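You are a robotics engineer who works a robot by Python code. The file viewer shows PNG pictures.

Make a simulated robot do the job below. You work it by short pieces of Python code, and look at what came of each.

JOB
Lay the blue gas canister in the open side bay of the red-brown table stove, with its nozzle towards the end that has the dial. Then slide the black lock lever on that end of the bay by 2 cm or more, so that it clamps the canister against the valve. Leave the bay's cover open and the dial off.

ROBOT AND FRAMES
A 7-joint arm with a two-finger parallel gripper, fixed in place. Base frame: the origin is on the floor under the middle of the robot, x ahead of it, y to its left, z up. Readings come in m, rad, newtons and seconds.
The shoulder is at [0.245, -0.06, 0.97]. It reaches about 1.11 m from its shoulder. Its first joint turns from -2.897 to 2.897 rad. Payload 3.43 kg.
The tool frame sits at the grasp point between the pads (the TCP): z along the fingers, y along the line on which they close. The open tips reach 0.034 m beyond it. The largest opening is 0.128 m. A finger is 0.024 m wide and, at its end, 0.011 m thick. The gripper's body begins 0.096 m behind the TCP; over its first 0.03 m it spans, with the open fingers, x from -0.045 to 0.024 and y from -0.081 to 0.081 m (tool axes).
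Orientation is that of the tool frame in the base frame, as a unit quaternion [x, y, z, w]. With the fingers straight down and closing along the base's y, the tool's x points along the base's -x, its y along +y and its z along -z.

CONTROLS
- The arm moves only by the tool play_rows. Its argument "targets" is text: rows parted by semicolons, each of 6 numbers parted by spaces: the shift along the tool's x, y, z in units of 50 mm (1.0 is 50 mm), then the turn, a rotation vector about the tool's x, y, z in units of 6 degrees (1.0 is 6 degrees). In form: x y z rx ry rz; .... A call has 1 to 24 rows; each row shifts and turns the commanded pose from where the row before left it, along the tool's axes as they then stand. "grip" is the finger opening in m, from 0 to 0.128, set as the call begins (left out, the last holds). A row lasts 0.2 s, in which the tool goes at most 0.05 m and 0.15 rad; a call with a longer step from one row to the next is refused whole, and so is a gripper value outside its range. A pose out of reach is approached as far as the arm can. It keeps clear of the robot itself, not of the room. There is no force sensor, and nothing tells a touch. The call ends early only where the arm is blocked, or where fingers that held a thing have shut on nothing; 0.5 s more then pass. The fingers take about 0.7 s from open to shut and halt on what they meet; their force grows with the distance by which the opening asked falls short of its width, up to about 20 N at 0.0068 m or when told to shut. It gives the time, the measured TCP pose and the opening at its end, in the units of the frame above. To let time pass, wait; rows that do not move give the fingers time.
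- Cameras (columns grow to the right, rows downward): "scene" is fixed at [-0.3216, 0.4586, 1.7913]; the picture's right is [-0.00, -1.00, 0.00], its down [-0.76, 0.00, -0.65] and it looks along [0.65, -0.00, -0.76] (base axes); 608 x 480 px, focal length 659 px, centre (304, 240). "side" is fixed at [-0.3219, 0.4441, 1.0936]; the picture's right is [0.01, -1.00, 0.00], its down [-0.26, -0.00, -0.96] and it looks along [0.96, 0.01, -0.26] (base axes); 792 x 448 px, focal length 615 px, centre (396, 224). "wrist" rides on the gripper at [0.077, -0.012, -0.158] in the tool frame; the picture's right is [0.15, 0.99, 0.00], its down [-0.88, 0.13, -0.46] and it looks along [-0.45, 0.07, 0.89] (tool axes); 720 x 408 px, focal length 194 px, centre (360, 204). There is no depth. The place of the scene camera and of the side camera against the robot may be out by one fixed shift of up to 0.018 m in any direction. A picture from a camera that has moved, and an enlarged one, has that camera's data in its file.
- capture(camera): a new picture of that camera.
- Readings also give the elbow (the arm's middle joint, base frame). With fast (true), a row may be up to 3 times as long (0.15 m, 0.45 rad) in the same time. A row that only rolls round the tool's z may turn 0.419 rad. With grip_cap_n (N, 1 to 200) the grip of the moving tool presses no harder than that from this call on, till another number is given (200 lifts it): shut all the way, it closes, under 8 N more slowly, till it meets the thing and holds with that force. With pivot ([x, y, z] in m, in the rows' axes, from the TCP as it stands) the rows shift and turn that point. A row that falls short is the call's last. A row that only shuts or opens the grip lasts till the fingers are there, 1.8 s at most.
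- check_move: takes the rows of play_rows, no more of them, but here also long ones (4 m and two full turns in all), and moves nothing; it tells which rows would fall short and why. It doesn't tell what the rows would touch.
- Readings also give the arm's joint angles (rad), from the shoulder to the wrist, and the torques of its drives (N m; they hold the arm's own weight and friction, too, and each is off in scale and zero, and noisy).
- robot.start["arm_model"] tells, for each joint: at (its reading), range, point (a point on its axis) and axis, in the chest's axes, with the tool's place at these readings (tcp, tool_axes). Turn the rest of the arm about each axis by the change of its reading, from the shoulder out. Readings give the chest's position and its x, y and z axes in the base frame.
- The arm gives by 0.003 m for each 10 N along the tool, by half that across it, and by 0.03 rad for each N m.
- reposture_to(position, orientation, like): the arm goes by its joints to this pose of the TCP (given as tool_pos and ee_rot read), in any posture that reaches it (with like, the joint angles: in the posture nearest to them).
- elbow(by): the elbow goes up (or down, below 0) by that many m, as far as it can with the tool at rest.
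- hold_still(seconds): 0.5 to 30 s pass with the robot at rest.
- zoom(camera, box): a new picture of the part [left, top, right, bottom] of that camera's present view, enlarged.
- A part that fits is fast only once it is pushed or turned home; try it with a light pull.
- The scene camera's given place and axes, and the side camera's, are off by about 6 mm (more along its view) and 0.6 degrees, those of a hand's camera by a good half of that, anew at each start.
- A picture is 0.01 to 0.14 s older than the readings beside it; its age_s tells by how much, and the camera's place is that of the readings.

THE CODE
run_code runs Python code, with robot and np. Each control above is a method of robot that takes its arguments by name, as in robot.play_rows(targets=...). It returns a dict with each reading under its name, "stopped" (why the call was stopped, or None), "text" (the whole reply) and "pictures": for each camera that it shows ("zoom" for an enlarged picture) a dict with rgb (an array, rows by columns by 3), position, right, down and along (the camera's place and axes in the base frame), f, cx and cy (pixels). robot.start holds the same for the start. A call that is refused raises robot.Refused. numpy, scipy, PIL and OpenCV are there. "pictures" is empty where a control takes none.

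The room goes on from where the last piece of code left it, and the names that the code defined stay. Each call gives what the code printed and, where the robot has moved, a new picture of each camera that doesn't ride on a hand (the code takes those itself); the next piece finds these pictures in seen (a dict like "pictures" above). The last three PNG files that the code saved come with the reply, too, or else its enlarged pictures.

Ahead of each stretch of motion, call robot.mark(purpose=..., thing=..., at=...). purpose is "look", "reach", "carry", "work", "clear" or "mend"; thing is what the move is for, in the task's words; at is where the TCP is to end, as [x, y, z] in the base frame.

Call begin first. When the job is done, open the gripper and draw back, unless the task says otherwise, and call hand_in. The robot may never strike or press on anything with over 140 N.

Request:
begin()

```text
The code runs in /workdir/runs/start0.
clock: 0.0
tool_pos: [0.6364, 0.1746, 1.0514]
ee_rot: [0.0, 1.0, 0.0, 0.001]
finger_gap: 0.1279
joint angles: [-0.527, 0.019, 0.042, 1.939, 0.019, 1.175, 0.552]
joint torques: [1.27, -14.73, 0.75, -10.21, 0.07, -0.13, -0.26]
elbow: [0.286, -0.0338, 1.4255]
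chest position: [0.2577, -0.0002, 0.965]
chest axes: [[0.9999, 0.0, -0.0137], [0.0, 1.0, 0.0], [0.0137, 0.0, 0.9999]]
at 0 s; pictures: scene, side
```

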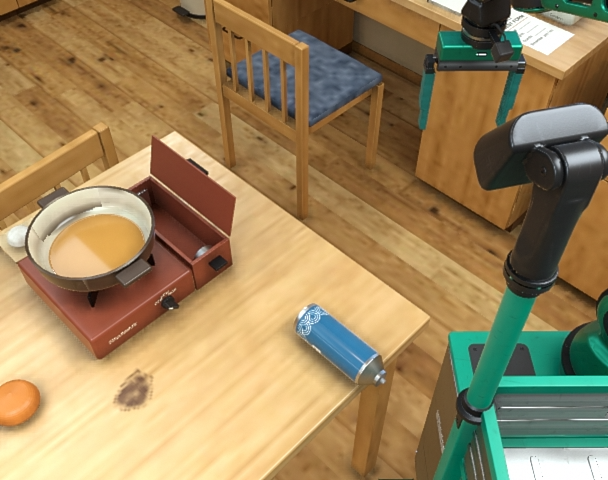

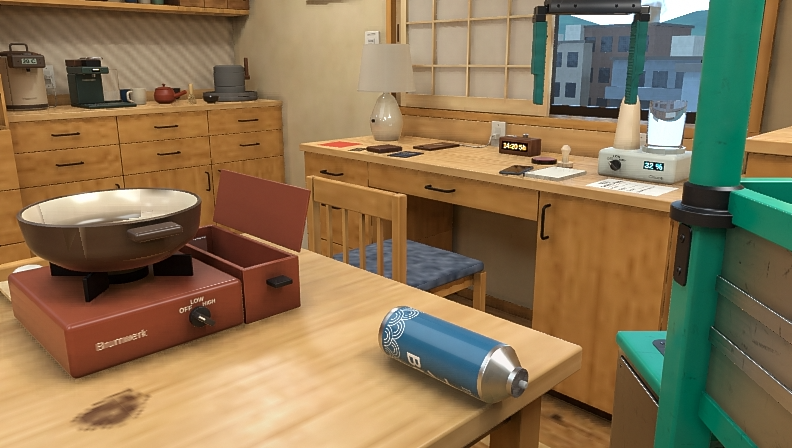

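```python
from PIL import Image
print(robot.start.keys())
print(robot.start['arm_model'])
print(robot.start['text'])
for k,p in robot.start['pictures'].items():
    print(k,{a:b for a,b in p.items() if a!='rgb'})
def save(p,n): Image.fromarray(p['rgb']).save(n)
z1=robot.zoom(camera='scene',box=[110,120,270,310])['pictures']['zoom'];save(z1,'z1.png')
z2=robot.zoom(camera='side',box=[160,160,330,340])['pictures']['zoom'];save(z2,'z2.png')
w=robot.capture(camera='wrist')['pictures']['wrist'];save(w,'w.png')
for p in (z1,z2,w): print(p['rgb'].shape,{a:b for a,b in p.items() if a!='rgb'})
```

```text
dict_keys(['stopped', 'text', 'clock', 'tool_pos', 'ee_rot', 'finger_gap', 'joint angles', 'joint torques', 'elbow', 'chest position', 'chest axes', 'pictures', 'arm_model'])
{'at': [-0.52744, 0.01868, 0.04154, 1.93819, 0.0199, 1.17391, 0.55065], 'range': [[-2.86234, 2.86234], [-1.46608, 2.05949], [-2.56563, 2.56563], [0.03491, 2.56563], [-1.46608, 1.46608], [-2.00713, 2.00713], [-3.00197, 3.00197]], 'point': [[-0.0113, -0.06, -0.1465], [-0.0133, -0.06, 0.0035], [-0.013, -0.0587, 0.1402], [0.0227, -0.0334, 0.4589], [0.285, 0.1337, 0.3812], [0.3536, 0.1753, 0.3496], [0.3555, 0.1753, 0.2797]], 'axis': [[0.0137, 0.0, -0.9999], [-0.5033, 0.8641, -0.0069], [0.0024, 0.0094, 1.0], [-0.5387, 0.8425, -0.0066], [-0.3049, -0.2023, -0.9307], [-0.5229, 0.8523, -0.0139], [0.0266, 0.0, -0.9996]], 'slides': [False, False, False, False, False, False, False], 'tcp': [0.3603, 0.1753, 0.0987], 'tool_axes': [[-0.9996, 0.0002, -0.0266], [0.0002, 1.0, 0.0], [0.0266, 0.0, -0.9996]]}
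clock: 0.0
tool_pos: [0.6364, 0.1746, 1.0514]
ee_rot: [0.0, 1.0, 0.0, 0.001]
finger_gap: 0.1279
joint angles: [-0.527, 0.019, 0.042, 1.939, 0.019, 1.175, 0.552]
joint torques: [1.27, -14.73, 0.75, -10.21, 0.07, -0.13, -0.26]
elbow: [0.286, -0.0338, 1.4255]
chest position: [0.2577, -0.0002, 0.965]
chest axes: [[0.9999, 0.0, -0.0137], [0.0, 1.0, 0.0], [0.0137, 0.0, 0.9999]]
scene {'position': array([-0.3216,  0.4586,  1.7913]), 'right': array([-0.0023, -1.    ,  0.    ]), 'down': array([-0.7572,  0.0017, -0.6532]), 'along': array([ 0.6532, -0.0015, -0.7572]), 'f': 659.4, 'cx': 304.0, 'cy': 240.0, 'age_s': 0.083}
wrist {'position': array([0.5554, 0.1642, 1.2087]), 'right': array([-1.476e-01,  9.890e-01,  3.000e-04]), 'down': array([0.8808, 0.1313, 0.4548]), 'along': array([ 0.4498,  0.0673, -0.8906]), 'f': 194.4, 'cx': 360.0, 'cy': 204.0, 'age_s': 0.032}
side {'position': array([-0.3219,  0.4441,  1.0936]), 'right': array([ 0.0119, -0.9999,  0.    ]), 'down': array([-0.2622, -0.0031, -0.965 ]), 'along': array([ 0.9649,  0.0115, -0.2622]), 'f': 615.4, 'cx': 396.0, 'cy': 224.0, 'age_s': 0.109}
(480, 608, 3) {'position': array([-0.3216,  0.4586,  1.7913]), 'right': array([-0.0023, -1.    ,  0.    ]), 'down': array([-0.7572,  0.0017, -0.6532]), 'along': array([ 0.6532, -0.0015, -0.7572]), 'f': 1665.8, 'cx': 592.0, 'cy': 303.2, 'age_s': 0.083}
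(448, 792, 3) {'position': array([-0.3219,  0.4441,  1.0936]), 'right': array([ 0.0119, -0.9999,  0.    ]), 'down': array([-0.2622, -0.0031, -0.965 ]), 'along': array([ 0.9649,  0.0115, -0.2622]), 'f': 1531.7, 'cx': 771.8, 'cy': 159.3, 'age_s': 0.109}
(408, 720, 3) {'position': array([0.5554, 0.1642, 1.2087]), 'right': array([-1.476e-01,  9.890e-01,  3.000e-04]), 'down': array([0.8808, 0.1313, 0.4548]), 'along': array([ 0.4498,  0.0673, -0.8906]), 'f': 194.4, 'cx': 360.0, 'cy': 204.0, 'age_s': 0.032}
at 0 s; pictures: z1.png, z2.png, w.png
```

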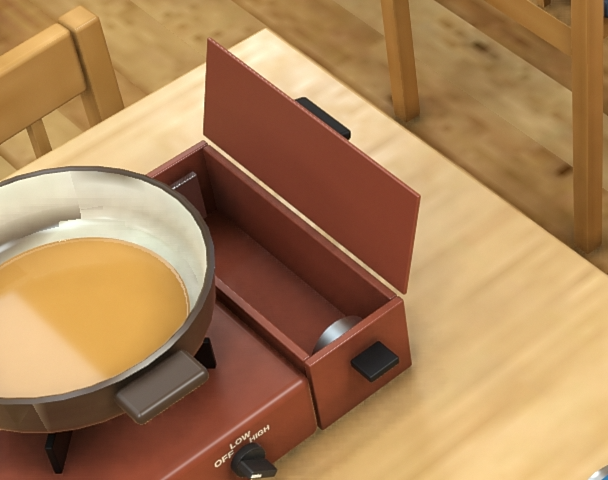

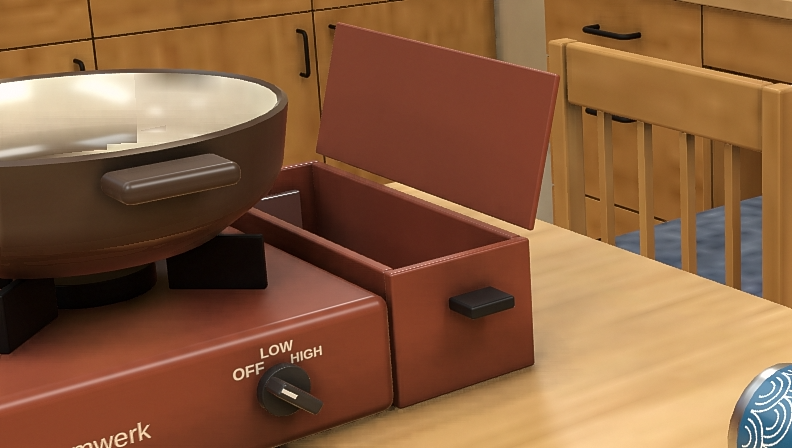

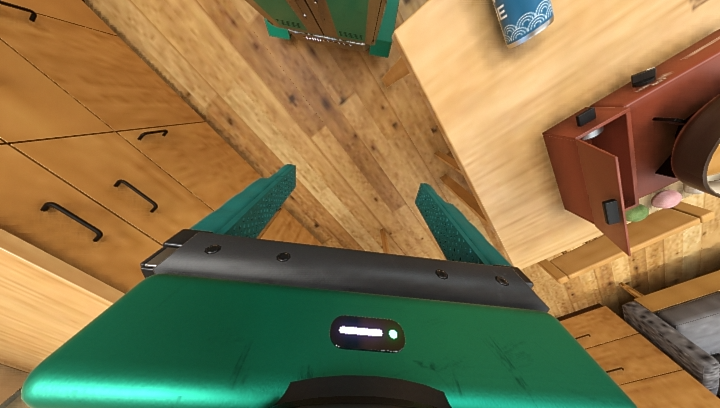

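```python
z3=robot.zoom(camera='scene',box=[170,220,250,300])['pictures']['zoom'];save(z3,'z3.png')
z4=robot.zoom(camera='side',box=[215,245,335,330])['pictures']['zoom'];save(z4,'z4.png')
z5=robot.zoom(camera='wrist',box=[520,80,720,260])['pictures']['zoom'];save(z5,'z5.png')
for p in (z3,z4,z5): print(p['rgb'].shape,{a:b for a,b in p.items() if a in('f','cx','cy')})
```

```text
(480, 608, 3) {'f': 3956.4, 'cx': 868.0, 'cy': 120.0}
(448, 792, 3) {'f': 3243.7, 'cx': 1033.7, 'cy': -110.7}
(408, 720, 3) {'f': 440.7, 'cx': -96.0, 'cy': 281.1}
at 0 s; pictures: z3.png, z4.png, z5.png
```

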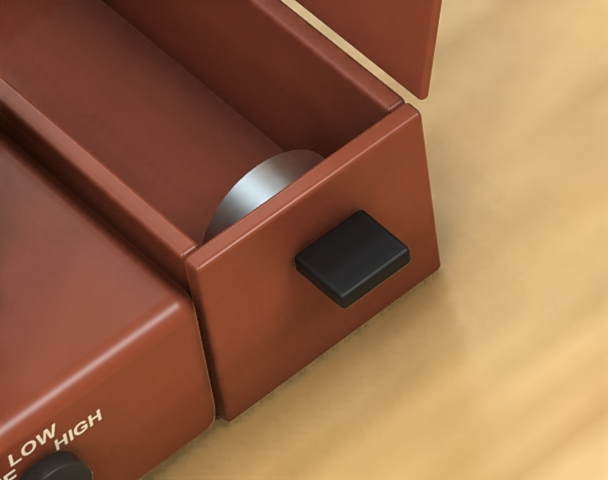

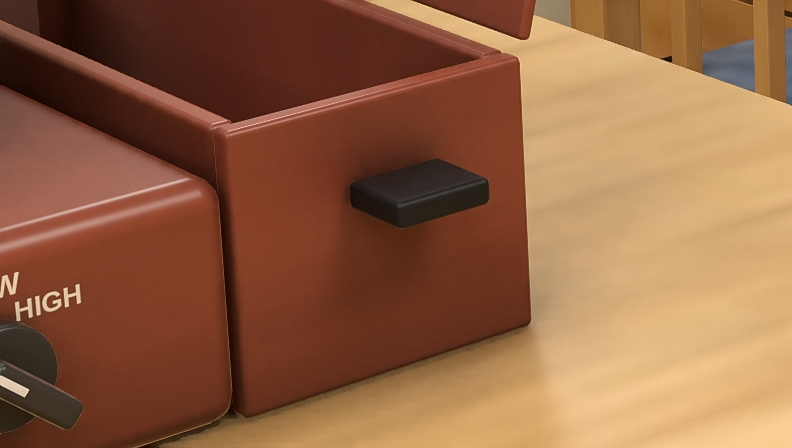

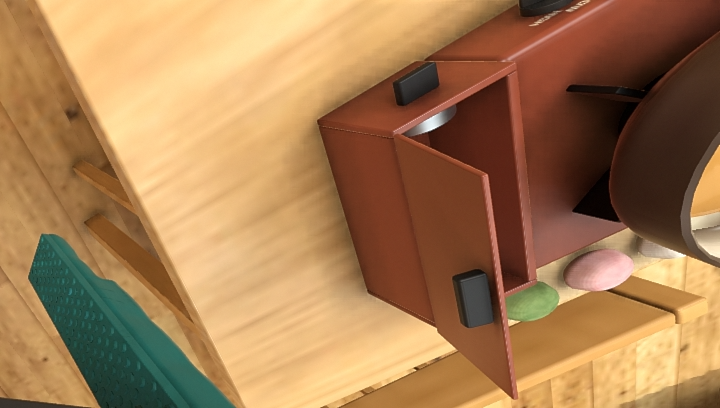

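```python
z6=robot.zoom(camera='scene',box=[280,290,400,400])['pictures']['zoom'];save(z6,'z6.png')
z7=robot.zoom(camera='side',box=[365,295,545,415])['pictures']['zoom'];save(z7,'z7.png')
z8=robot.zoom(camera='wrist',box=[460,0,600,80])['pictures']['zoom'];save(z8,'z8.png')
for p in (z6,z7,z8): print(p['rgb'].shape,{a:b for a,b in p.items() if a in('f','cx','cy')})
```

```text
(480, 608, 3) {'f': 2877.4, 'cx': 146.9, 'cy': -218.2}
(448, 792, 3) {'f': 2297.6, 'cx': 175.7, 'cy': -265.1}
(408, 720, 3) {'f': 991.5, 'cx': -507.0, 'cy': 1040.4}
at 0 s; pictures: z6.png, z7.png, z8.png
```

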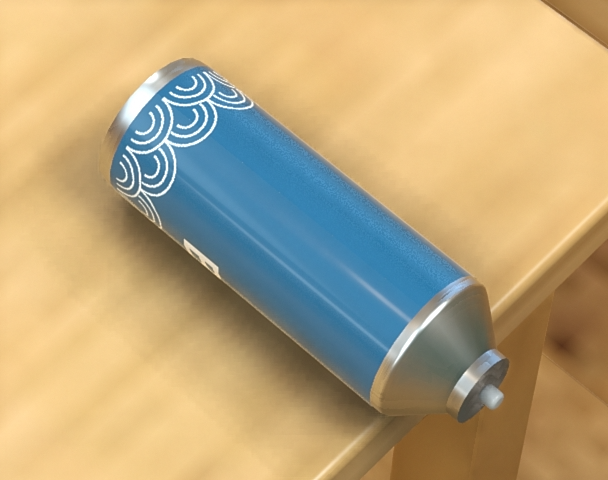

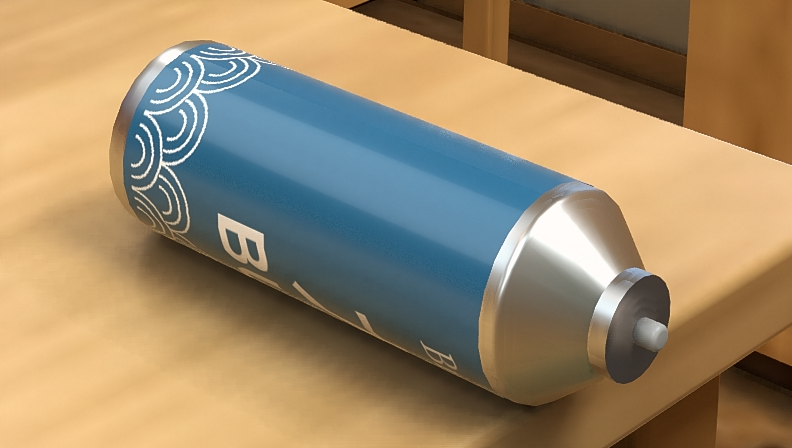

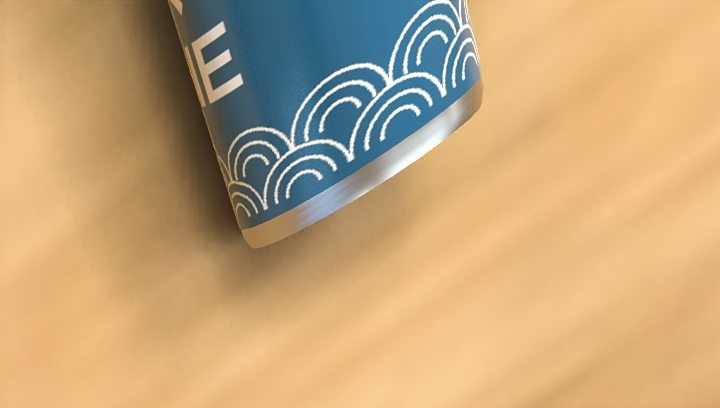

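```python
def ray(p,u,v):
    d=p['along']+p['right']*(u-p['cx'])/p['f']+p['down']*(v-p['cy'])/p['f']
    return np.array(p['position']),d/np.linalg.norm(d)
def proj(p,X):
    d=np.asarray(X)-p['position'];z=d@p['along']
    return np.stack([p['cx']+p['f']*(d@p['right'])/z,p['cy']+p['f']*(d@p['down'])/z],-1)
def tri(obs):
    A=np.zeros((3,3));b=np.zeros(3);rs=[]
    for p,u,v in obs:
        o,d=ray(p,u,v);M=np.eye(3)-np.outer(d,d);A+=M;b+=M@o;rs.append((o,M))
    X=np.linalg.solve(A,b)
    return X,[round(float(np.linalg.norm(M@(X-o))),4) for o,M in rs]
def onz(p,u,v,z):
    o,d=ray(p,u,v);return o+d*(z-o[2])/d[2]
np.set_printoptions(precision=4,suppress=True)
S=robot.start['pictures']['scene'];D=robot.start['pictures']['side']
pts={'A':[(z3,418,108),(z4,518,57),(z5,394,136)],
'B':[(z3,197,266),(z4,226,128),(z5,515,63)],
'C':[(z3,440,267),(z4,531,323),(z5,318,122)],
'D':[(z3,227,421),(z4,245,417)],
'covN':[(z1,419,196),(z2,558,74),(z5,488,175)],
'covF':[(z1,208,38),(z2,337,24),(z5,515,398)],
'farR':[(z1,205,142),(z2,317,162)],
'tab':[(S,430,318),(D,581,347),(w,394,33)],
'noz':[(z6,495,400),(z7,659,337)],
'levRo':[(z3,410,250),(z4,489,180)],
'levLo':[(z3,344,296),(z4,400,204)],
'levRi':[(z3,361,209),(z4,437,158)],
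'levLi':[(z3,296,255),(z4,350,184)],
}
for k,o in pts.items():
    print(k,*tri(o),'| two',*tri(o[:2]))
z9=robot.zoom(camera='scene',box=[410,40,540,140])['pictures']['zoom'];save(z9,'z9.png')
z10=robot.zoom(camera='side',box=[510,0,670,115])['pictures']['zoom'];save(z10,'z10.png')
z11=robot.zoom(camera='scene',box=[115,150,195,230])['pictures']['zoom'];save(z11,'z11.png')
T=np.array(robot.start['tool_pos'])
for s in (1,-1):
    for p in (z9,z10,w): print(s,proj(p,T+[0,s*0.0695,-0.034]), proj(p,T+[-0.012,s*0.064,-0.034]))
```

```text
A [0.5493 0.6038 0.8014] [0.009, 0.0063, 0.0045] | two [0.5276 0.6002 0.8141] [0.0037, 0.0037]
B [0.4816 0.6691 0.8017] [0.0091, 0.0078, 0.0045] | two [0.4599 0.6643 0.8168] [0.0042, 0.0042]
C [0.5475 0.6031 0.7204] [0.0099, 0.0068, 0.0048] | two [0.5225 0.5989 0.7373] [0.0037, 0.0037]
D [0.458  0.6642 0.7374] [0.0044, 0.0044] | two [0.458  0.6642 0.7374] [0.0044, 0.0044]
covN [0.5648 0.5838 0.8986] [0.0077, 0.0063, 0.0039] | two [0.5457 0.5816 0.9085] [0.0033, 0.0033]
covF [0.7488 0.7689 0.8955] [0.0073, 0.0063, 0.0036] | two [0.7314 0.765  0.904 ] [0.0045, 0.0045]
farR [0.7075 0.7798 0.8104] [0.0051, 0.0051] | two [0.7075 0.7798 0.8104] [0.0051, 0.0051]
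tab [0.416  0.2104 0.7179] [0.0109, 0.0082, 0.006] | two [0.3878 0.218  0.7409] [0.0016, 0.0016]
noz [0.2334 0.3206 0.7753] [0.0002, 0.0002] | two [0.2334 0.3206 0.7753] [0.0002, 0.0002]
levRo [0.4841 0.6015 0.7941] [0.0036, 0.0036] | two [0.4841 0.6015 0.7941] [0.0036, 0.0036]
levLo [0.465  0.6212 0.7945] [0.0036, 0.0036] | two [0.465  0.6212 0.7945] [0.0036, 0.0036]
levRi [0.5016 0.6187 0.7939] [0.0037, 0.0037] | two [0.5016 0.6187 0.7939] [0.0037, 0.0037]
levLi [0.483  0.6383 0.7932] [0.0037, 0.0037] | two [0.483  0.6383 0.7932] [0.0037, 0.0037]
1 [ 44.3451 381.1171] [ 62.0125 400.7183]
1 [178.0004 421.9903] [198.5265 424.5028]
1 [421.3922 199.2655] [419.6529 188.4988]
-1 [397.8484 380.6124] [389.6585 400.2474]
-1 [533.122  422.3228] [529.6301 424.8167]
-1 [292.4651 181.5548] [297.8353 171.3062]
at 0 s; pictures: z9.png, z10.png, z11.png
```

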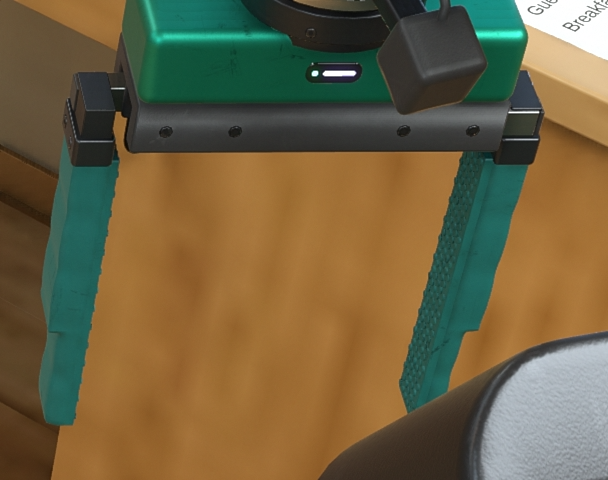

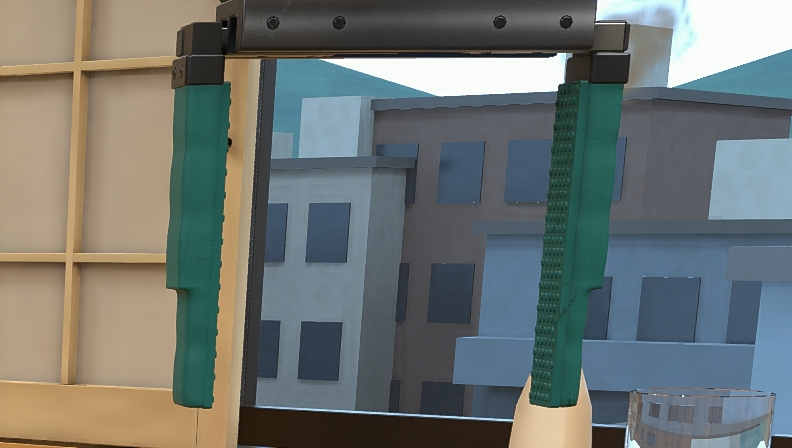

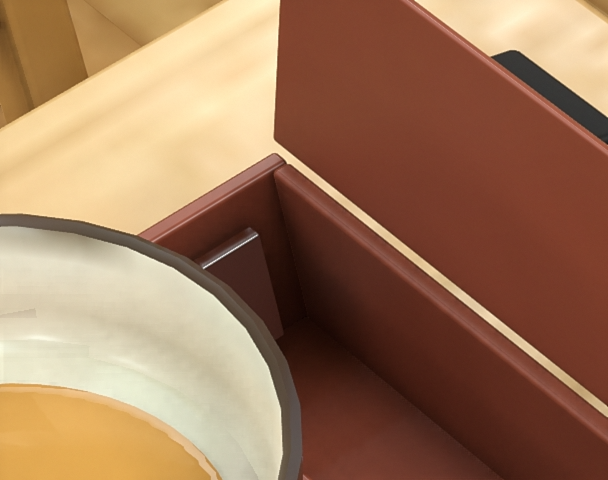

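```python
z12=robot.zoom(camera='wrist',box=[180,140,540,300])['pictures']['zoom'];save(z12,'z12.png')
z13=robot.zoom(camera='wrist',box=[535,95,655,165])['pictures']['zoom'];save(z13,'z13.png')
z14=robot.zoom(camera='wrist',box=[545,185,665,260])['pictures']['zoom'];save(z14,'z14.png')
```

```text
at 0 s; pictures: z12.png, z13.png, z14.png
```

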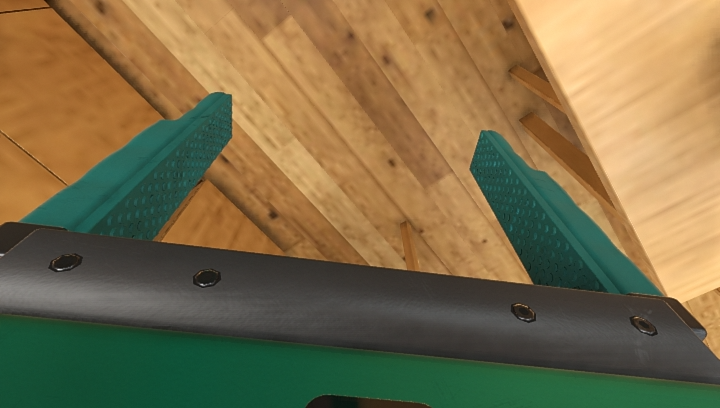

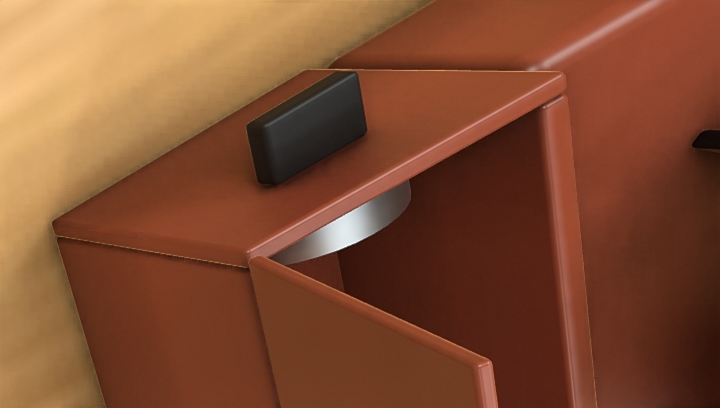

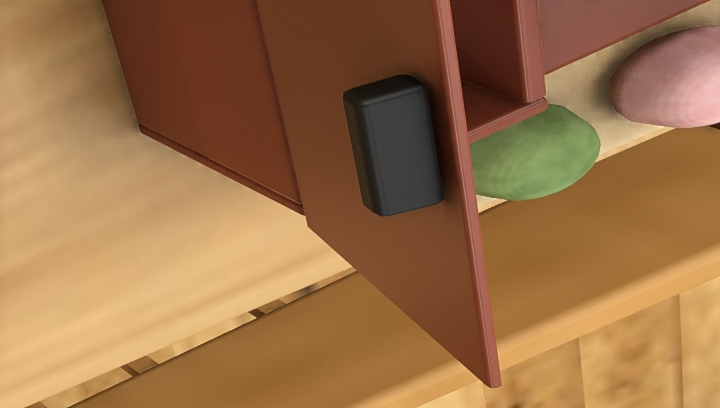

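```python
from scipy.spatial.transform import Rotation as Rot
from scipy.optimize import least_squares
R0=Rot.from_quat(robot.start['ee_rot']).as_matrix();T0=np.array(robot.start['tool_pos'])
def tag(p,cam,T=None,R=None):
    p['cam']=cam;p['T']=T0 if T is None else np.array(T);p['R']=R0 if R is None else R;return p
for p in (S,z1,z3,z6,z9,z11):tag(p,'scene')
for p in (D,z2,z4,z7,z10):tag(p,'side')
for p in (w,z5,z8,z12,z13,z14):tag(p,'wrist')
P={};SIG={}
def par(n,v,s=None):
    P[n]=np.atleast_1d(np.array(v,float));SIG[n]=(P[n].copy(),s)
par('shift',[0,0,0],0.01)
for c in('scene','side'): par(c+'p',[0,0,0],0.005);par(c+'r',[0,0,0],0.008)
par('wristp',[0,0,0],0.003);par('wristr',[0,0,0],0.005)
par('o',[0.51,0.635,0.72]);par('yaw',0.785);par('W',0.047);par('H',0.08);par('L',0.26)
par('lev',[-0.025,0.014,0.058,0.049])
par('scr',[0.024,-0.108,0.03,0.055]);par('tipx',0.012,0.003);par('tipz',0.034,0.001);par('tipy',0.064,0.0007)
def cor(p,Q=None):
    Q=Q or P;c=p['cam'];q=dict(p)
    if c=='wrist':
        Rr=Rot.from_rotvec(p['R']@Q['wristr']).as_matrix();q['position']=p['position']+p['R']@Q['wristp']
    else:
        Rr=Rot.from_rotvec(Q[c+'r']).as_matrix();q['position']=p['position']+Q[c+'p']+Q['shift']
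    for k in('right','down','along'):q[k]=Rr@p[k]
    return q
def st(Q,a,l,z):
    y=Q['yaw'][0];return Q['o']+a*np.array([np.cos(y),np.sin(y),0])+l*np.array([-np.sin(y),np.cos(y),0])+np.array([0,0,z])
OBS=[]
def ob(name,fn,lst,s=0.4):
    for p,u,v in lst: OBS.append((name,fn,p,u,v,s))
def free(name,lst,s=0.4):
    par(name,tri(lst)[0]);ob(name,lambda Q,p,n=name:Q[n],lst,s)
F0={'scene':659.4,'side':615.4,'wrist':194.4}
ob('A',lambda Q,p:st(Q,0,-Q['W'][0],Q['H'][0]),[(z3,419,109),(z4,519,57),(z13,247,253)])
ob('B',lambda Q,p:st(Q,0,Q['W'][0],Q['H'][0]),[(z3,196,268),(z4,226,128),(z13,563,71)])
ob('C',lambda Q,p:st(Q,0,-Q['W'][0],0),[(z3,441,267),(z4,532,324),(z13,51,221)])
ob('D',lambda Q,p:st(Q,0,Q['W'][0],0),[(z3,227,422),(z4,245,418),(z13,307,69)])
ob('farR',lambda Q,p:st(Q,Q['L'][0],-Q['W'][0],Q['H'][0]),[(z11,277,152),(z2,317,161)])
ob('farRb',lambda Q,p:st(Q,Q['L'][0],-Q['W'][0],0),[(z14,140,133)])
ob('farL',lambda Q,p:st(Q,Q['L'][0],Q['W'][0],Q['H'][0]),[(z14,548,107)])
ob('levRo',lambda Q,p:st(Q,Q['lev'][0],-Q['lev'][1],Q['lev'][2]),[(z3,411,250),(z4,490,179)],0.6)
ob('levLo',lambda Q,p:st(Q,Q['lev'][0],Q['lev'][1],Q['lev'][2]),[(z3,344,297),(z4,400,204),(z13,357,71)],0.6)
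ob('levRi',lambda Q,p:st(Q,0,-Q['lev'][1],Q['lev'][2]),[(z3,361,208),(z4,437,157)],1)
free('covN',[(z1,420,196),(z2,559,74),(z13,489,362)],0.6)
free('covF',[(z1,208,38),(z2,338,23),(z14,496,387)],0.6)
free('tab',[(S,430,318),(D,581,347),(w,394,33)],1.2)
def tl(p,x,y,z): return p['T']+p['R']@np.array([x,y,z])
for i,(sg,k) in enumerate([(1,3),(1,2),(-1,2),(-1,3)]):
    a=[(165,131),(234,131),(403,130),(473,130)][i];b=[(273,22),(338,22),(500,22),(566,22)][i];c=[(644,325),(523,312),(207,277),(65,262)][i]
    ob('scr%d'%i,lambda Q,p,sg=sg,k=k:tl(p,Q['scr'][0],sg*Q['scr'][k],Q['scr'][1]),[(z9,*a),(z10,*b),(z12,*c)])
ob('tip++',lambda Q,p:tl(p,Q['tipx'][0],Q['tipy'][0],Q['tipz'][0]),[(z9,75,425),(z10,213,408),(z12,481,130)],0.6)
ob('tip+-',lambda Q,p:tl(p,Q['tipx'][0],-Q['tipy'][0],Q['tipz'][0]),[(z10,549,407),(z12,232,94)],0.6)
ob('tip-+',lambda Q,p:tl(p,-Q['tipx'][0],Q['tipy'][0],Q['tipz'][0]),[(z12,470,169)],0.6)
ob('tip--',lambda Q,p:tl(p,-Q['tipx'][0],-Q['tipy'][0],Q['tipz'][0]),[(z10,530,404),(z12,232,136),(z9,399,386)],0.6)
def solve(verbose=True):
    names=list(P);sz=[len(P[n]) for n in names];ix=np.cumsum([0]+sz)
    def un(x): return {n:x[ix[i]:ix[i+1]] for i,n in enumerate(names)}
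    def res(x):
        Q=un(x);r=[];cc={}
        for name,fn,p,u,v,s in OBS:
            if id(p) not in cc: cc[id(p)]=cor(p,Q)
            r+=list((proj(cc[id(p)],fn(Q,p))-[u,v])/(s*p['f']/F0[p['cam']]))
        for n in names:
            if SIG[n][1]: r+=list((Q[n]-SIG[n][0])/SIG[n][1])
        return np.array(r)
    o=least_squares(res,np.concatenate([P[n] for n in names]),x_scale=0.01,loss='soft_l1',f_scale=2)
    P.update(un(o.x));sd=un(np.sqrt(np.diag(np.linalg.pinv(o.jac.T@o.jac))))
    if verbose:
        for n in names: print(n,P[n],'+-',sd[n])
        r=res(o.x)
        print([(OBS[i][0],OBS[i][2]['cam'],np.round(r[2*i:2*i+2],1).tolist()) for i in range(len(OBS)) if np.abs(r[2*i:2*i+2]).max()>1.8],o.cost)
solve()
```

```text
shift [ 0.0058  0.0031 -0.0149] +- [0.007  0.0047 0.005 ]
scenep [ 0.0059 -0.0001 -0.0016] +- [0.0046 0.004  0.0044]
scener [ 0.0003 -0.0125 -0.0012] +- [0.0025 0.004  0.0033]
sidep [-0.004   0.0008 -0.0015] +- [0.0042 0.0038 0.0043]
sider [ 0.0023 -0.0106  0.0014] +- [0.0015 0.0034 0.0034]
wristp [-0.006   0.0008 -0.0014] +- [0.0009 0.0002 0.0015]
wristr [-0.0018 -0.0014  0.0003] +- [0.0013 0.003  0.0019]
o [0.5245 0.6396 0.7182] +- [0.0015 0.0032 0.0027]
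yaw [0.788] +- [0.0028]
W [0.0472] +- [0.0004]
H [0.0815] +- [0.0007]
L [0.2591] +- [0.0021]
lev [-0.0284  0.0139  0.0596 -0.1447] +- [0.001  0.0006 0.0009 0.    ]
scr [ 0.023  -0.1056  0.0294  0.0536] +- [0.0006 0.0013 0.0003 0.0004]
tipx [0.0115] +- [0.0003]
tipz [0.034] +- [0.001]
tipy [0.0649] +- [0.0005]
covN [0.5749 0.5874 0.8967] +- [0.0013 0.0028 0.0017]
covF [0.7599 0.773  0.8957] +- [0.0021 0.0043 0.0019]
tab [0.427  0.2146 0.7148] +- [0.0022 0.0014 0.003 ]
[('levLo', 'wrist', [1.7, -2.6]), ('levRi', 'side', [-2.2, -0.3])] 24.92960248088825
at 0 s; pictures: none, as the robot has not moved
```

```python
import cv2
def linedist(p,u,v,c,a):
    o,d=ray(cor(p),u,v);n=np.cross(d,a);n/=np.linalg.norm(n);return abs((o-c)@n)
sil=[(z6,215,70),(z6,340,171),(z6,470,276),(z6,115,189),(z6,240,294),(z6,368,402),
     (z7,225,44),(z7,400,110),(z7,570,177),(z7,155,232),(z7,320,310),(z7,488,390),
     (z8,170,5),(z8,240,228),(z8,468,3),(z8,480,75)]
def r(x):
    c=x[:3];a=np.array([np.cos(x[3]),np.sin(x[3]),0])
    out=[linedist(p,u,v,c,a)-x[4] for p,u,v in sil]
    for p,u,v in [(z6,496,401),(z7,660,338)]:
        o,d=ray(cor(p),u,v);out+=list(np.cross(d,c-o))
    return out
o=least_squares(r,[0.26,0.32,0.75,0.7,0.033]);print(o.x,np.array(r(o.x)))
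noz=o.x[:3];cy=o.x[3];cr=o.x[4];ca=np.array([np.cos(cy),np.sin(cy),0]);cl=np.array([-ca[1],ca[0],0])
def along(p,u,v):
    o,d=ray(cor(p),u,v);M=np.stack([ca,-d],1);t=np.linalg.lstsq(M,o-noz,rcond=None)[0];return t[0],linedist(p,u,v,noz,ca)
for n,q in dict(end1=(z6,197,59),end2=(z6,106,178),end3=(z8,249,246),end4=(z8,483,103),sh1=(z6,484,288),sh2=(z6,383,414),col1=(z6,495,350),col2=(z6,507,360),col3=(z6,449,411),col4=(z6,461,421),c5=(z7,640,268),c6=(z7,617,382)).items(): print(n,along(*q))
# bay walls
def sto(X):
    y=P['yaw'][0];d=X-P['o'];return np.array([d[0]*np.cos(y)+d[1]*np.sin(y),-d[0]*np.sin(y)+d[1]*np.cos(y),d[2]])
zt=P['o'][2]+P['H'][0]
for n,q in dict(inL=(z13,543,107),outL=(z13,567,96),inL2=(z3,196,245),outL2=(z3,184,256),inR=(z3,390,112),outR=(z3,403,100),inFar=(z11,274,172),inFarL=(z14,527,101),r4=(z4,484,57),l4=(z4,230,121)).items(): print(n,sto(onz(cor(q[0]),q[1],q[2],zt)))
print(sto(P['covN']),sto(P['covF']))
print('plate',sto(tri([(cor(z11),257,233),(cor(z2),299,191)])[0]))
print('cover low',sto(tri([(cor(z3),424,99),(cor(z4),527,39)])[0]))
```

```text
[0.2655 0.3204 0.7498 0.7861 0.0332] [ 0.0006  0.0001 -0.0004 -0.0005 -0.0006 -0.0005 -0.0001  0.0002 -0.0004
  0.0006  0.0004  0.0005 -0.0003 -0.0003  0.0007 -0.     -0.      0.0005
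 -0.0001  0.     -0.0004  0.0003]
end1 (np.float64(0.19465834855402392), np.float64(0.032686687529283116))
end2 (np.float64(0.19281946965510197), np.float64(0.03154984492369625))
end3 (np.float64(0.19401818574977694), np.float64(0.03203305777008057))
end4 (np.float64(0.19490873298996456), np.float64(0.032544586484839))
sh1 (np.float64(0.03254840550985628), np.float64(0.032575349410994124))
sh2 (np.float64(0.03305746940209245), np.float64(0.032497127975853655))
col1 (np.float64(0.013416486991799722), np.float64(0.015873610115256644))
col2 (np.float64(0.007063295423545122), np.float64(0.015779164692997928))
col3 (np.float64(0.01278799769896096), np.float64(0.014657195305021017))
col4 (np.float64(0.006452039088296679), np.float64(0.014673125196792987))
c5 (np.float64(0.012845025483746197), np.float64(0.015694989387865052))
c6 (np.float64(0.0069758866784746165), np.float64(0.016326378681380854))
inL [0.0077 0.0405 0.0815]
outL [0.0086 0.0472 0.0815]
inL2 [0.0074 0.0417 0.0815]
outL2 [0.0065 0.0473 0.0815]
inR [ 0.0064 -0.0393  0.0815]
outR [ 0.0074 -0.0458  0.0815]
inFar [ 0.2515 -0.04    0.0815]
inFarL [0.2497 0.0399 0.0815]
r4 [ 0.006  -0.039   0.0815]
l4 [0.0068 0.0422 0.0815]
[-0.0015 -0.0725  0.1785] [ 0.2606 -0.0728  0.1775]
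plate [ 0.2451 -0.0246  0.0661]
cover low [-0.0008 -0.0487  0.0862]
at 0 s; pictures: none, as the robot has not moved
```

```python
def onst(p,u,v,axis,val):
    o,d=ray(cor(p),u,v);a=sto(o);b=sto(o+d)-a;return a+b*(val-a[axis])/b[axis]
print('floor corner',onst(z11,305,318,1,-0.041),onst(z11,305,318,0,0.253))
print('floor edge',onst(z11,500,477,1,-0.041),onst(z3,283,148,1,-0.041),onst(z3,110,5,1,-0.041))
print('plate',onst(z11,258,234,0,0.245),onst(z11,283,335,0,0.245))
def circ_res(x,obs,plane):
    out=[]
    for p,u,v in obs:
        if plane=='z': X=onst(p,u,v,2,x[2]);out.append(np.hypot(X[0]-x[0],X[1]-x[1])-x[3])
        else: X=onst(p,u,v,0,x[0]);out.append(np.hypot(X[1],X[2]-x[1])-x[2])
    return out
o=least_squares(circ_res,[0.02,0.04,0.024],args=([(z3,205,235),(z3,218,205),(z3,245,174),(z3,280,153),(z13,290,264),(z13,340,250),(z13,385,228),(z13,410,203)],'a'));print('valve',o.x,o.fun)
o=least_squares(circ_res,[0.13,0.17,0.19,0.12],args=([(z1,70,167),(z1,150,177),(z1,200,215),(z1,214,260),(z1,190,325),(z1,40,402),(S,25,240),(z2,287,98),(z2,130,70),(z2,130,152),(D,17,216),(z5,681,215)],'z'));print('pot',o.x,o.fun)
za=robot.zoom(camera='scene',box=[345,345,405,395])['pictures']['zoom'];save(za,'za.png');tag(za,'scene')
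zb=robot.zoom(camera='side',box=[460,335,560,410])['pictures']['zoom'];save(zb,'zb.png');tag(zb,'side')
zc=robot.zoom(camera='side',box=[500,35,600,110])['pictures']['zoom'];save(zc,'zc.png');tag(zc,'side');print(zc['f'])
```

```text
floor corner [ 0.2564 -0.041   0.003 ] [ 0.253  -0.0392  0.0067]
floor edge [ 0.1402 -0.041   0.0042] [ 0.0766 -0.041   0.0055] [ 0.1745 -0.041   0.0058]
plate [ 0.245  -0.0247  0.0656] [ 0.245  -0.0247  0.0139]
valve [0.0291 0.042  0.0275] [-0.      0.0002 -0.0002 -0.0007 -0.0001  0.0004  0.0003  0.0002]
pot [0.1282 0.1641 0.173  0.1151] [-0.0009 -0.0002 -0.0008 -0.0007  0.0001  0.0001 -0.0002 -0.0008  0.0013
  0.0009 -0.0004  0.0016]
3676.2
at 0 s; pictures: za.png, zb.png, zc.png
```

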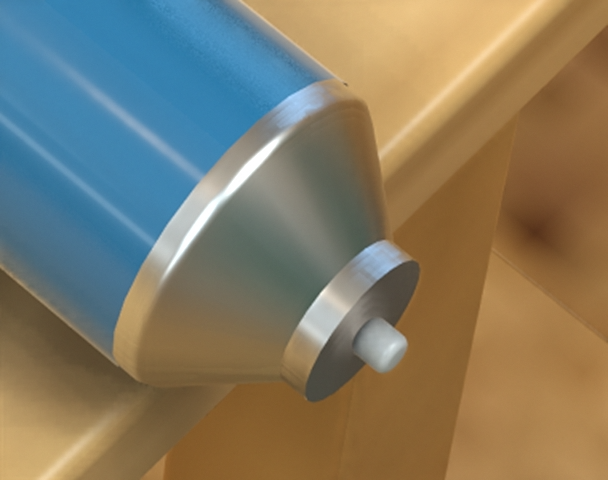

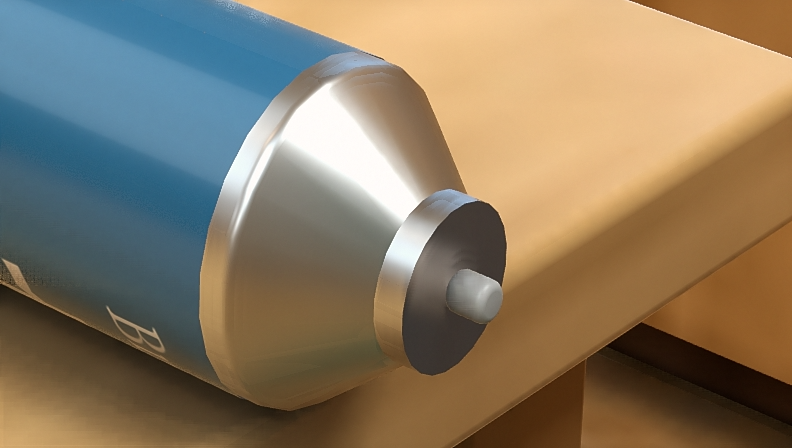

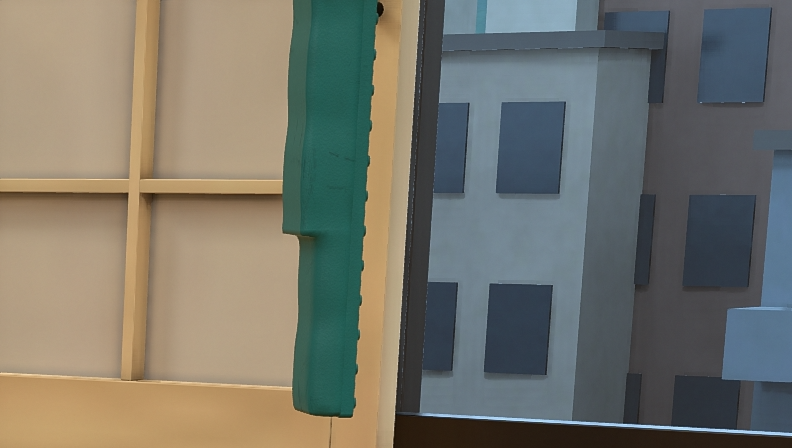

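```python
from scipy.spatial.transform import Slerp
def hand(yaw,lean,roll=0):
    # lean>0: fingers point down and ahead (+a), hand top towards the robot
    a=np.array([np.cos(yaw),np.sin(yaw),0]);l=np.array([-a[1],a[0],0]);t=np.radians(lean)
    z=np.sin(t)*a-np.cos(t)*np.array([0,0,1.]);R=np.stack([np.cross(l,z),l,z],1)
    return Rot.from_rotvec(-a*np.radians(roll)).as_matrix()@R
def rows(T,R,poses):
    out=[]
    for T2,R2 in poses:
        out.append(' '.join('%.4f'%v for v in np.r_[R.T@(T2-T)/0.05,Rot.from_matrix(R.T@R2).as_rotvec()/np.radians(6)]));T,R=T2,R2
    return '; '.join(out)
CT,CR=T0.copy(),R0.copy()
def chk(poses): print(robot.check_move(targets=rows(CT,CR,poses))['text'])
print('mast',tri([(cor(S),473,407),(cor(D),706,200)]))
BY=P['yaw'][0]
for lean in (29,20,10):
    Rg=hand(cy,lean);G=noz+ca*(0.195-0.128);Tg=G-Rg[:,2]*(0.034-0.012)
    print('lean',lean,Tg)
    Rp=hand(BY,lean-29);Tp=st(P,0.046,0.002,0.097)-Rp[:,2]*0.022
    chk([(Tg+[0.06,0.03,0.14],hand(cy,lean*0.7)),(Tg+[0,0,0.07],Rg),(Tg,Rg),(Tg+[0.03,0.03,0.14],hand(cy,lean-10)),(Tp+[-0.03,-0.03,0.1],Rp),(Tp,Rp)])
```

```text
mast (array([0.0963, 0.2403, 0.9862]), [0.0004, 0.0004])
lean 29 [0.3053 0.3603 0.7691]
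every row is in reach
lean 20 [0.3075 0.3625 0.7705]
every row is in reach
lean 10 [0.3102 0.3651 0.7715]
would fall short: row 5, 6 (row 5: the arm would meet the robot's body; short by 0.014 m and 0.017 rad; no clear posture reaches the last pose from here; it does with the tool turned by [0.506, -0.017, -0.122] rad about the base axes)
at 0 s; pictures: scene, side
```

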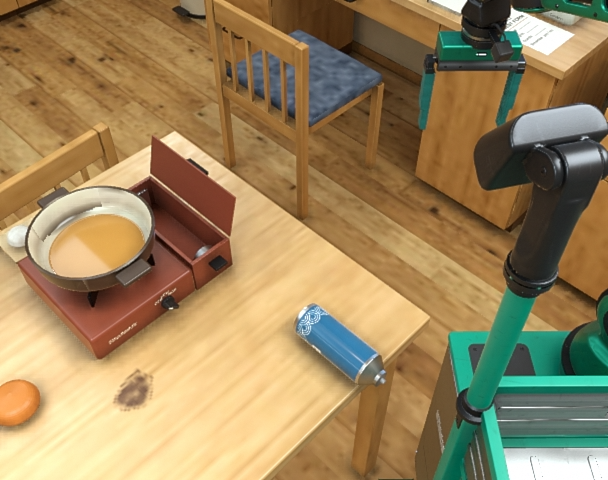

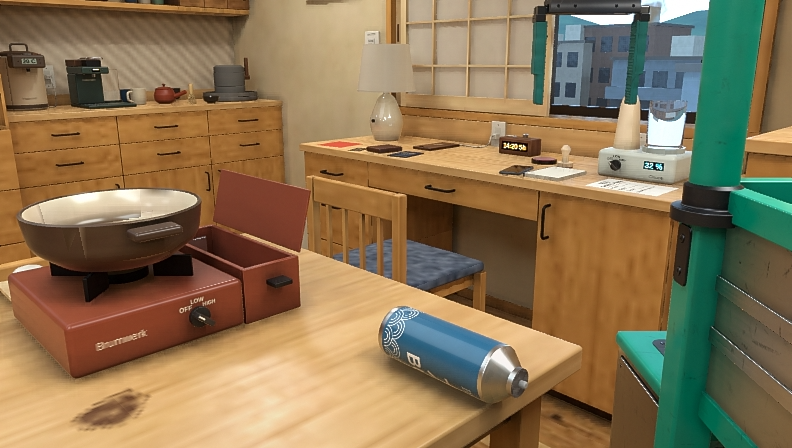

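```python
lean=29
Rg=hand(cy,lean);G=noz+ca*(0.195-0.128);Tg=G-Rg[:,2]*(0.034-0.012)
Rp=hand(BY,0);Tp=st(P,0.046,0.002,0.097)-Rp[:,2]*0.022
base=[(Tg-Rg[:,2]*0.08,Rg),(Tg,Rg),(Tg+[0.03,0.03,0.14],hand(cy,lean-10)),(Tp+[-0.03,-0.03,0.1],Rp),(Tp,Rp)]
for l0 in (-25,-18,-10):
    R1=hand(BY,l0);T1=st(P,-0.013,0,0.128)-R1[:,2]*0.026
    R2=hand(BY,l0+25);T2=st(P,0.048,0,0.05)-R2[:,2]*0.026
    R3=hand(BY,15)
    chk(base+[(T1,R1),((T1+T2)/2+[0.01,0.01,0.02],hand(BY,l0+8)),(T2,R2),(T2+[0,0,0.06],R2),(st(P,-0.025,0,0.13),R3),(st(P,-0.025,0,0.06),R3)])
```

```text
would fall short: row 1, 2 (row 1: joint 4 at its end (1 is at the shoulder); short by 0.074 m and 0.157 rad; another posture of the arm reaches the last pose)
would fall short: row 1, 2 (row 1: joint 4 at its end (1 is at the shoulder); short by 0.074 m and 0.157 rad; another posture of the arm reaches the last pose)
would fall short: row 1, 2 (row 1: joint 4 at its end (1 is at the shoulder); short by 0.074 m and 0.157 rad; another posture of the arm reaches the last pose)
at 0 s; pictures: scene, side
```

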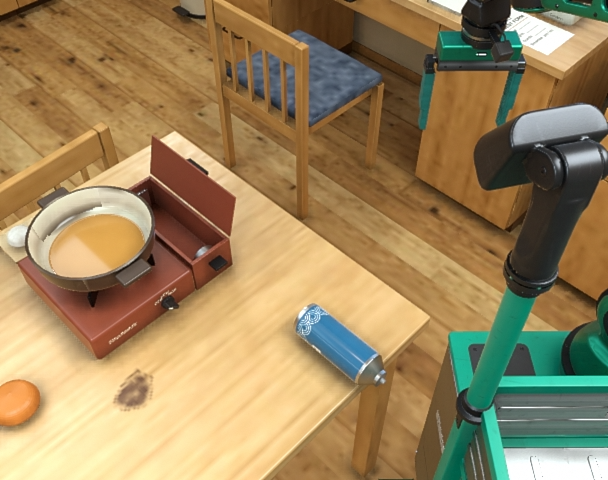

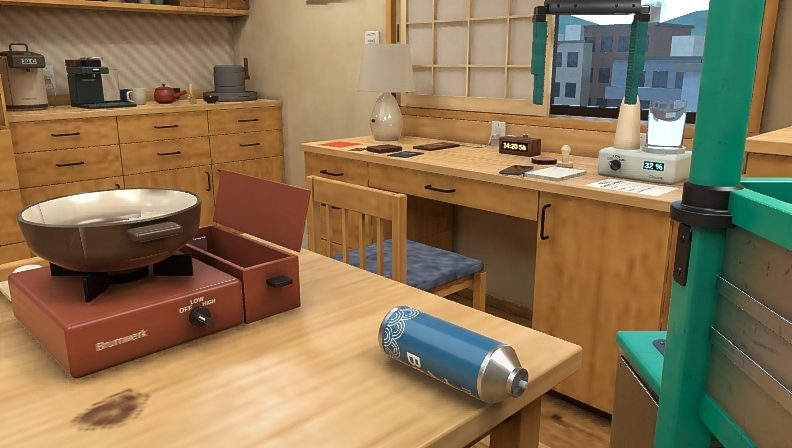

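```python
lean=25
Rg=hand(cy,lean);G=noz+ca*(0.195-0.128);Tg=G-Rg[:,2]*(0.034-0.012)
Rp=hand(BY,-4);Tp=st(P,0.046,0.002,0.097)-Rp[:,2]*0.022
base=[(Tg+ca*0.02+[0,0,0.085],hand(cy,20)),(Tg+[0,0,0.03],Rg),(Tg,Rg),(Tg+[0.03,0.03,0.14],hand(cy,lean-10)),(Tp+[-0.03,-0.03,0.1],Rp),(Tp,Rp)]
for l0 in (-25,-18,-10):
    R1=hand(BY,l0);T1=st(P,-0.013,0,0.128)-R1[:,2]*0.026
    R2=hand(BY,l0+25);T2=st(P,0.048,0,0.05)-R2[:,2]*0.026
    R3=hand(BY,15)
    chk(base+[(T1,R1),((T1+T2)/2+[0.01,0.01,0.02],hand(BY,l0+8)),(T2,R2),(T2+[0,0,0.06],R2),(st(P,-0.025,0,0.13),R3),(st(P,-0.025,0,0.06),R3)])
```

```text
every row is in reach
every row is in reach
every row is in reach
at 0 s; pictures: scene, side
```

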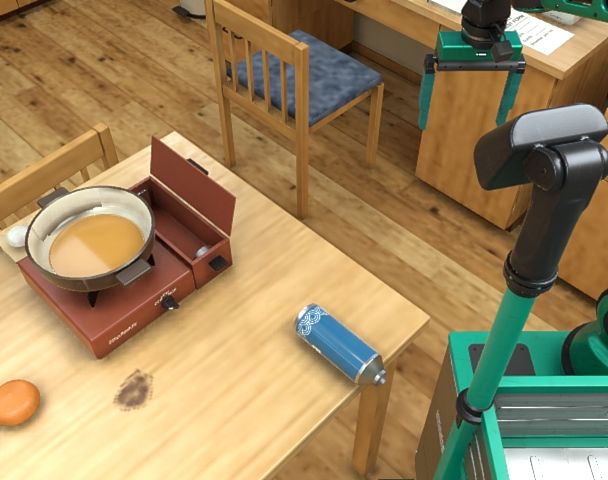

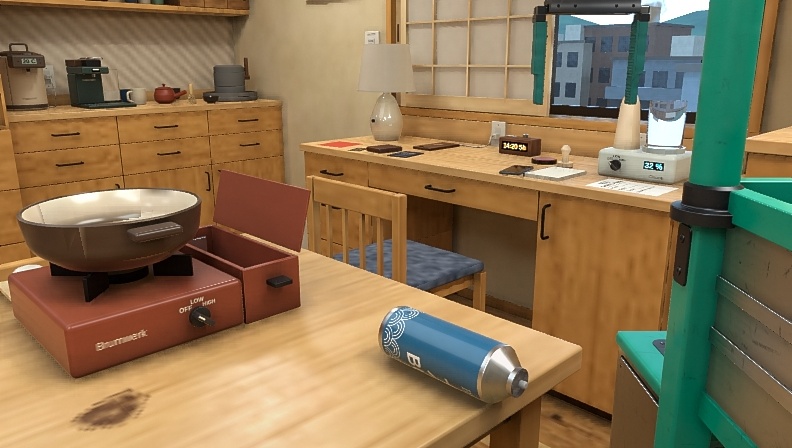

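```python
from scipy.interpolate import PchipInterpolator
def path(wps,step=0.04,rstep=0.11,nmin=2):
    Ts=np.array([CT]+[t for t,_ in wps]);rv=np.array([Rot.from_matrix(r@CR.T).as_rotvec() for r in [CR]+[r for _,r in wps]])
    d=np.maximum(np.linalg.norm(np.diff(Ts,axis=0),axis=1)/step,np.linalg.norm(np.diff(rv,axis=0),axis=1)/rstep)+1e-6
    s=np.r_[0,np.cumsum(d)];n=max(nmin,int(np.ceil(s[-1]+1.6)))
    wgt=np.minimum(1,np.minimum(np.arange(n)+1,n-np.arange(n))/2.5);u=np.cumsum(wgt)/wgt.sum()*s[-1]
    fT=PchipInterpolator(s,Ts);fR=PchipInterpolator(s,rv)
    return [(fT(x),Rot.from_rotvec(fR(x)).as_matrix()@CR) for x in u]
def play(poses,**kw):
    global CT,CR,MT,MR,last
    last=robot.play_rows(targets=rows(CT,CR,poses),**kw)
    CT,CR=poses[-1];MT=np.array(last['tool_pos']);MR=Rot.from_quat(last['ee_rot']).as_matrix()
    print(last['text']);print('stopped',last['stopped'],'err',MT-CT,np.degrees(Rot.from_matrix(MR@CR.T).as_rotvec()))
def shot(cam,name,box=None):
    r=robot.zoom(camera=cam,box=[int(b) for b in box]) if box is not None else robot.capture(camera=cam)
    p=r['pictures']['zoom' if box is not None else cam];tag(p,cam,MT,MR);save(p,name+'.png');return p
pre=(Tg+ca*0.015+[0,0,0.075],hand(cy,20))
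pp=path([pre]);print(len(pp));chk(pp)
robot.mark(purpose='reach',thing='blue gas canister',at=Tg.tolist())
play(pp,grip=0.1)
a1=shot('wrist','a1')
```

```text
13
every row is in reach
clock: 3.7
tool_pos: [0.3136, 0.3718, 0.8461]
ee_rot: [-0.376, 0.911, 0.066, 0.158]
finger_gap: 0.1
joint angles: [-1.134, 0.234, 0.607, 2.405, 0.438, 0.298, 0.749]
joint torques: [0.89, -15.72, 1.91, -6.42, 0.58, -0.39, -0.23]
elbow: [0.2838, 0.0764, 1.4067]
joints allow a turn about the tool's z of: [2.269, -3.665]
chest position: [0.2577, -0.0002, 0.965]
chest axes: [[0.9999, 0.0, -0.0136], [0.0, 1.0, 0.0], [0.0136, 0.0, 0.9999]]
stopped None err [-0.0033 -0.      0.0013] [-0.145   0.2616 -0.1712]
at 4 s; pictures: scene, side, a1.png
```

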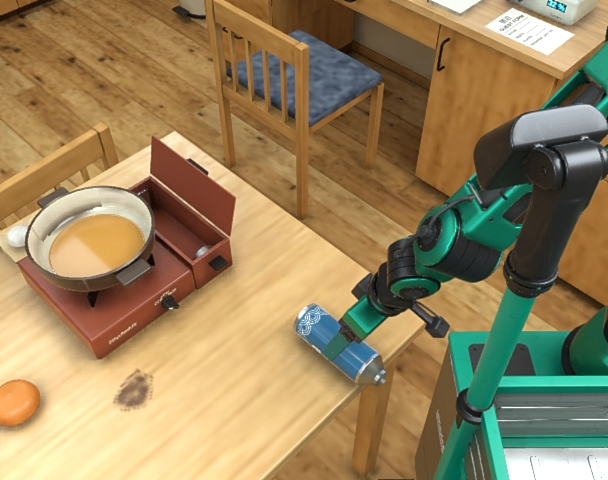

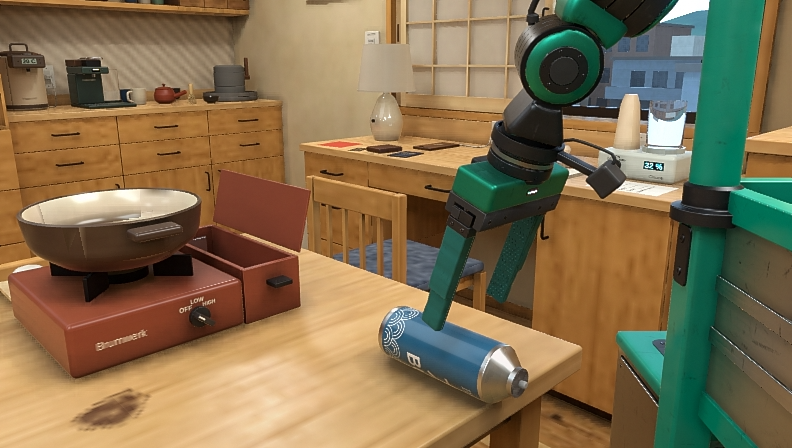

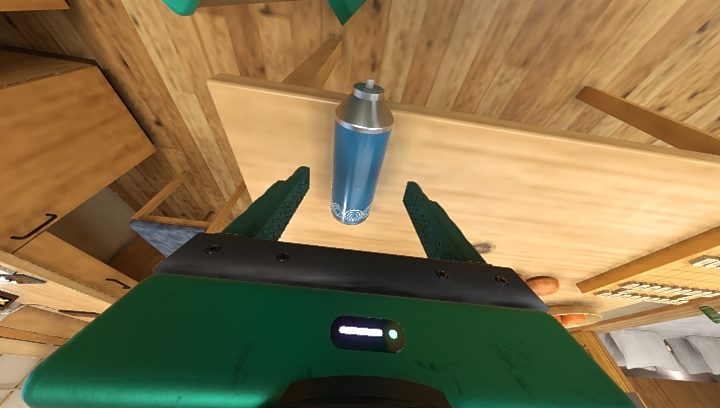

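```python
a2=shot('wrist','a2',[280,70,440,235])
a3=shot('side','a3',[400,170,600,340])
a4=shot('scene','a4',[300,280,420,380])
for p in (a2,a3,a4):
    print(p['cam'],'noz',proj(cor(p),noz),[ (sx,sy,proj(cor(p),tl(p,sx*0.0115,sy*0.051,0.034)).round()) for sx in(1,-1) for sy in (1,-1)],[proj(cor(p),tl(p,P['scr'][0],y,P['scr'][1])).round() for y in(0.0536,0.0294,-0.0294,-0.0536)])
print(last['ee_rot'],last['tool_pos'],MR.T@(a2['position']-MT),R0.T@(w['position']-T0),MR.T@a2['along'],R0.T@w['along'])
```

```text
wrist noz [382.345   13.4679] [(1, 1, array([477., 268.])), (1, -1, array([234., 234.])), (-1, 1, array([464., 317.])), (-1, -1, array([232., 286.]))] [array([712., 508.]), array([561., 491.]), array([163., 448.]), array([-15., 429.])]
side noz [463.069  566.9078] [(1, 1, array([243., 413.])), (1, -1, array([398., 346.])), (-1, 1, array([203., 380.])), (-1, -1, array([359., 317.]))] [array([367., 128.]), array([409., 117.]), array([500.,  92.]), array([534.,  83.])]
scene noz [419.4564 490.4741] [(1, 1, array([182., 373.])), (1, -1, array([372., 203.])), (-1, 1, array([138., 324.])), (-1, -1, array([329., 156.]))] [array([326., 276.]), array([377., 230.]), array([495., 123.]), array([542.,  80.])]
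[-0.376, 0.911, 0.066, 0.158] [0.3136, 0.3718, 0.8461] [ 0.0783 -0.0094 -0.1575] [ 0.0807 -0.0104 -0.1575] [-0.449   0.0683  0.8909] [-0.448   0.0673  0.8915]
at 4 s; pictures: a2.png, a3.png, a4.png
```

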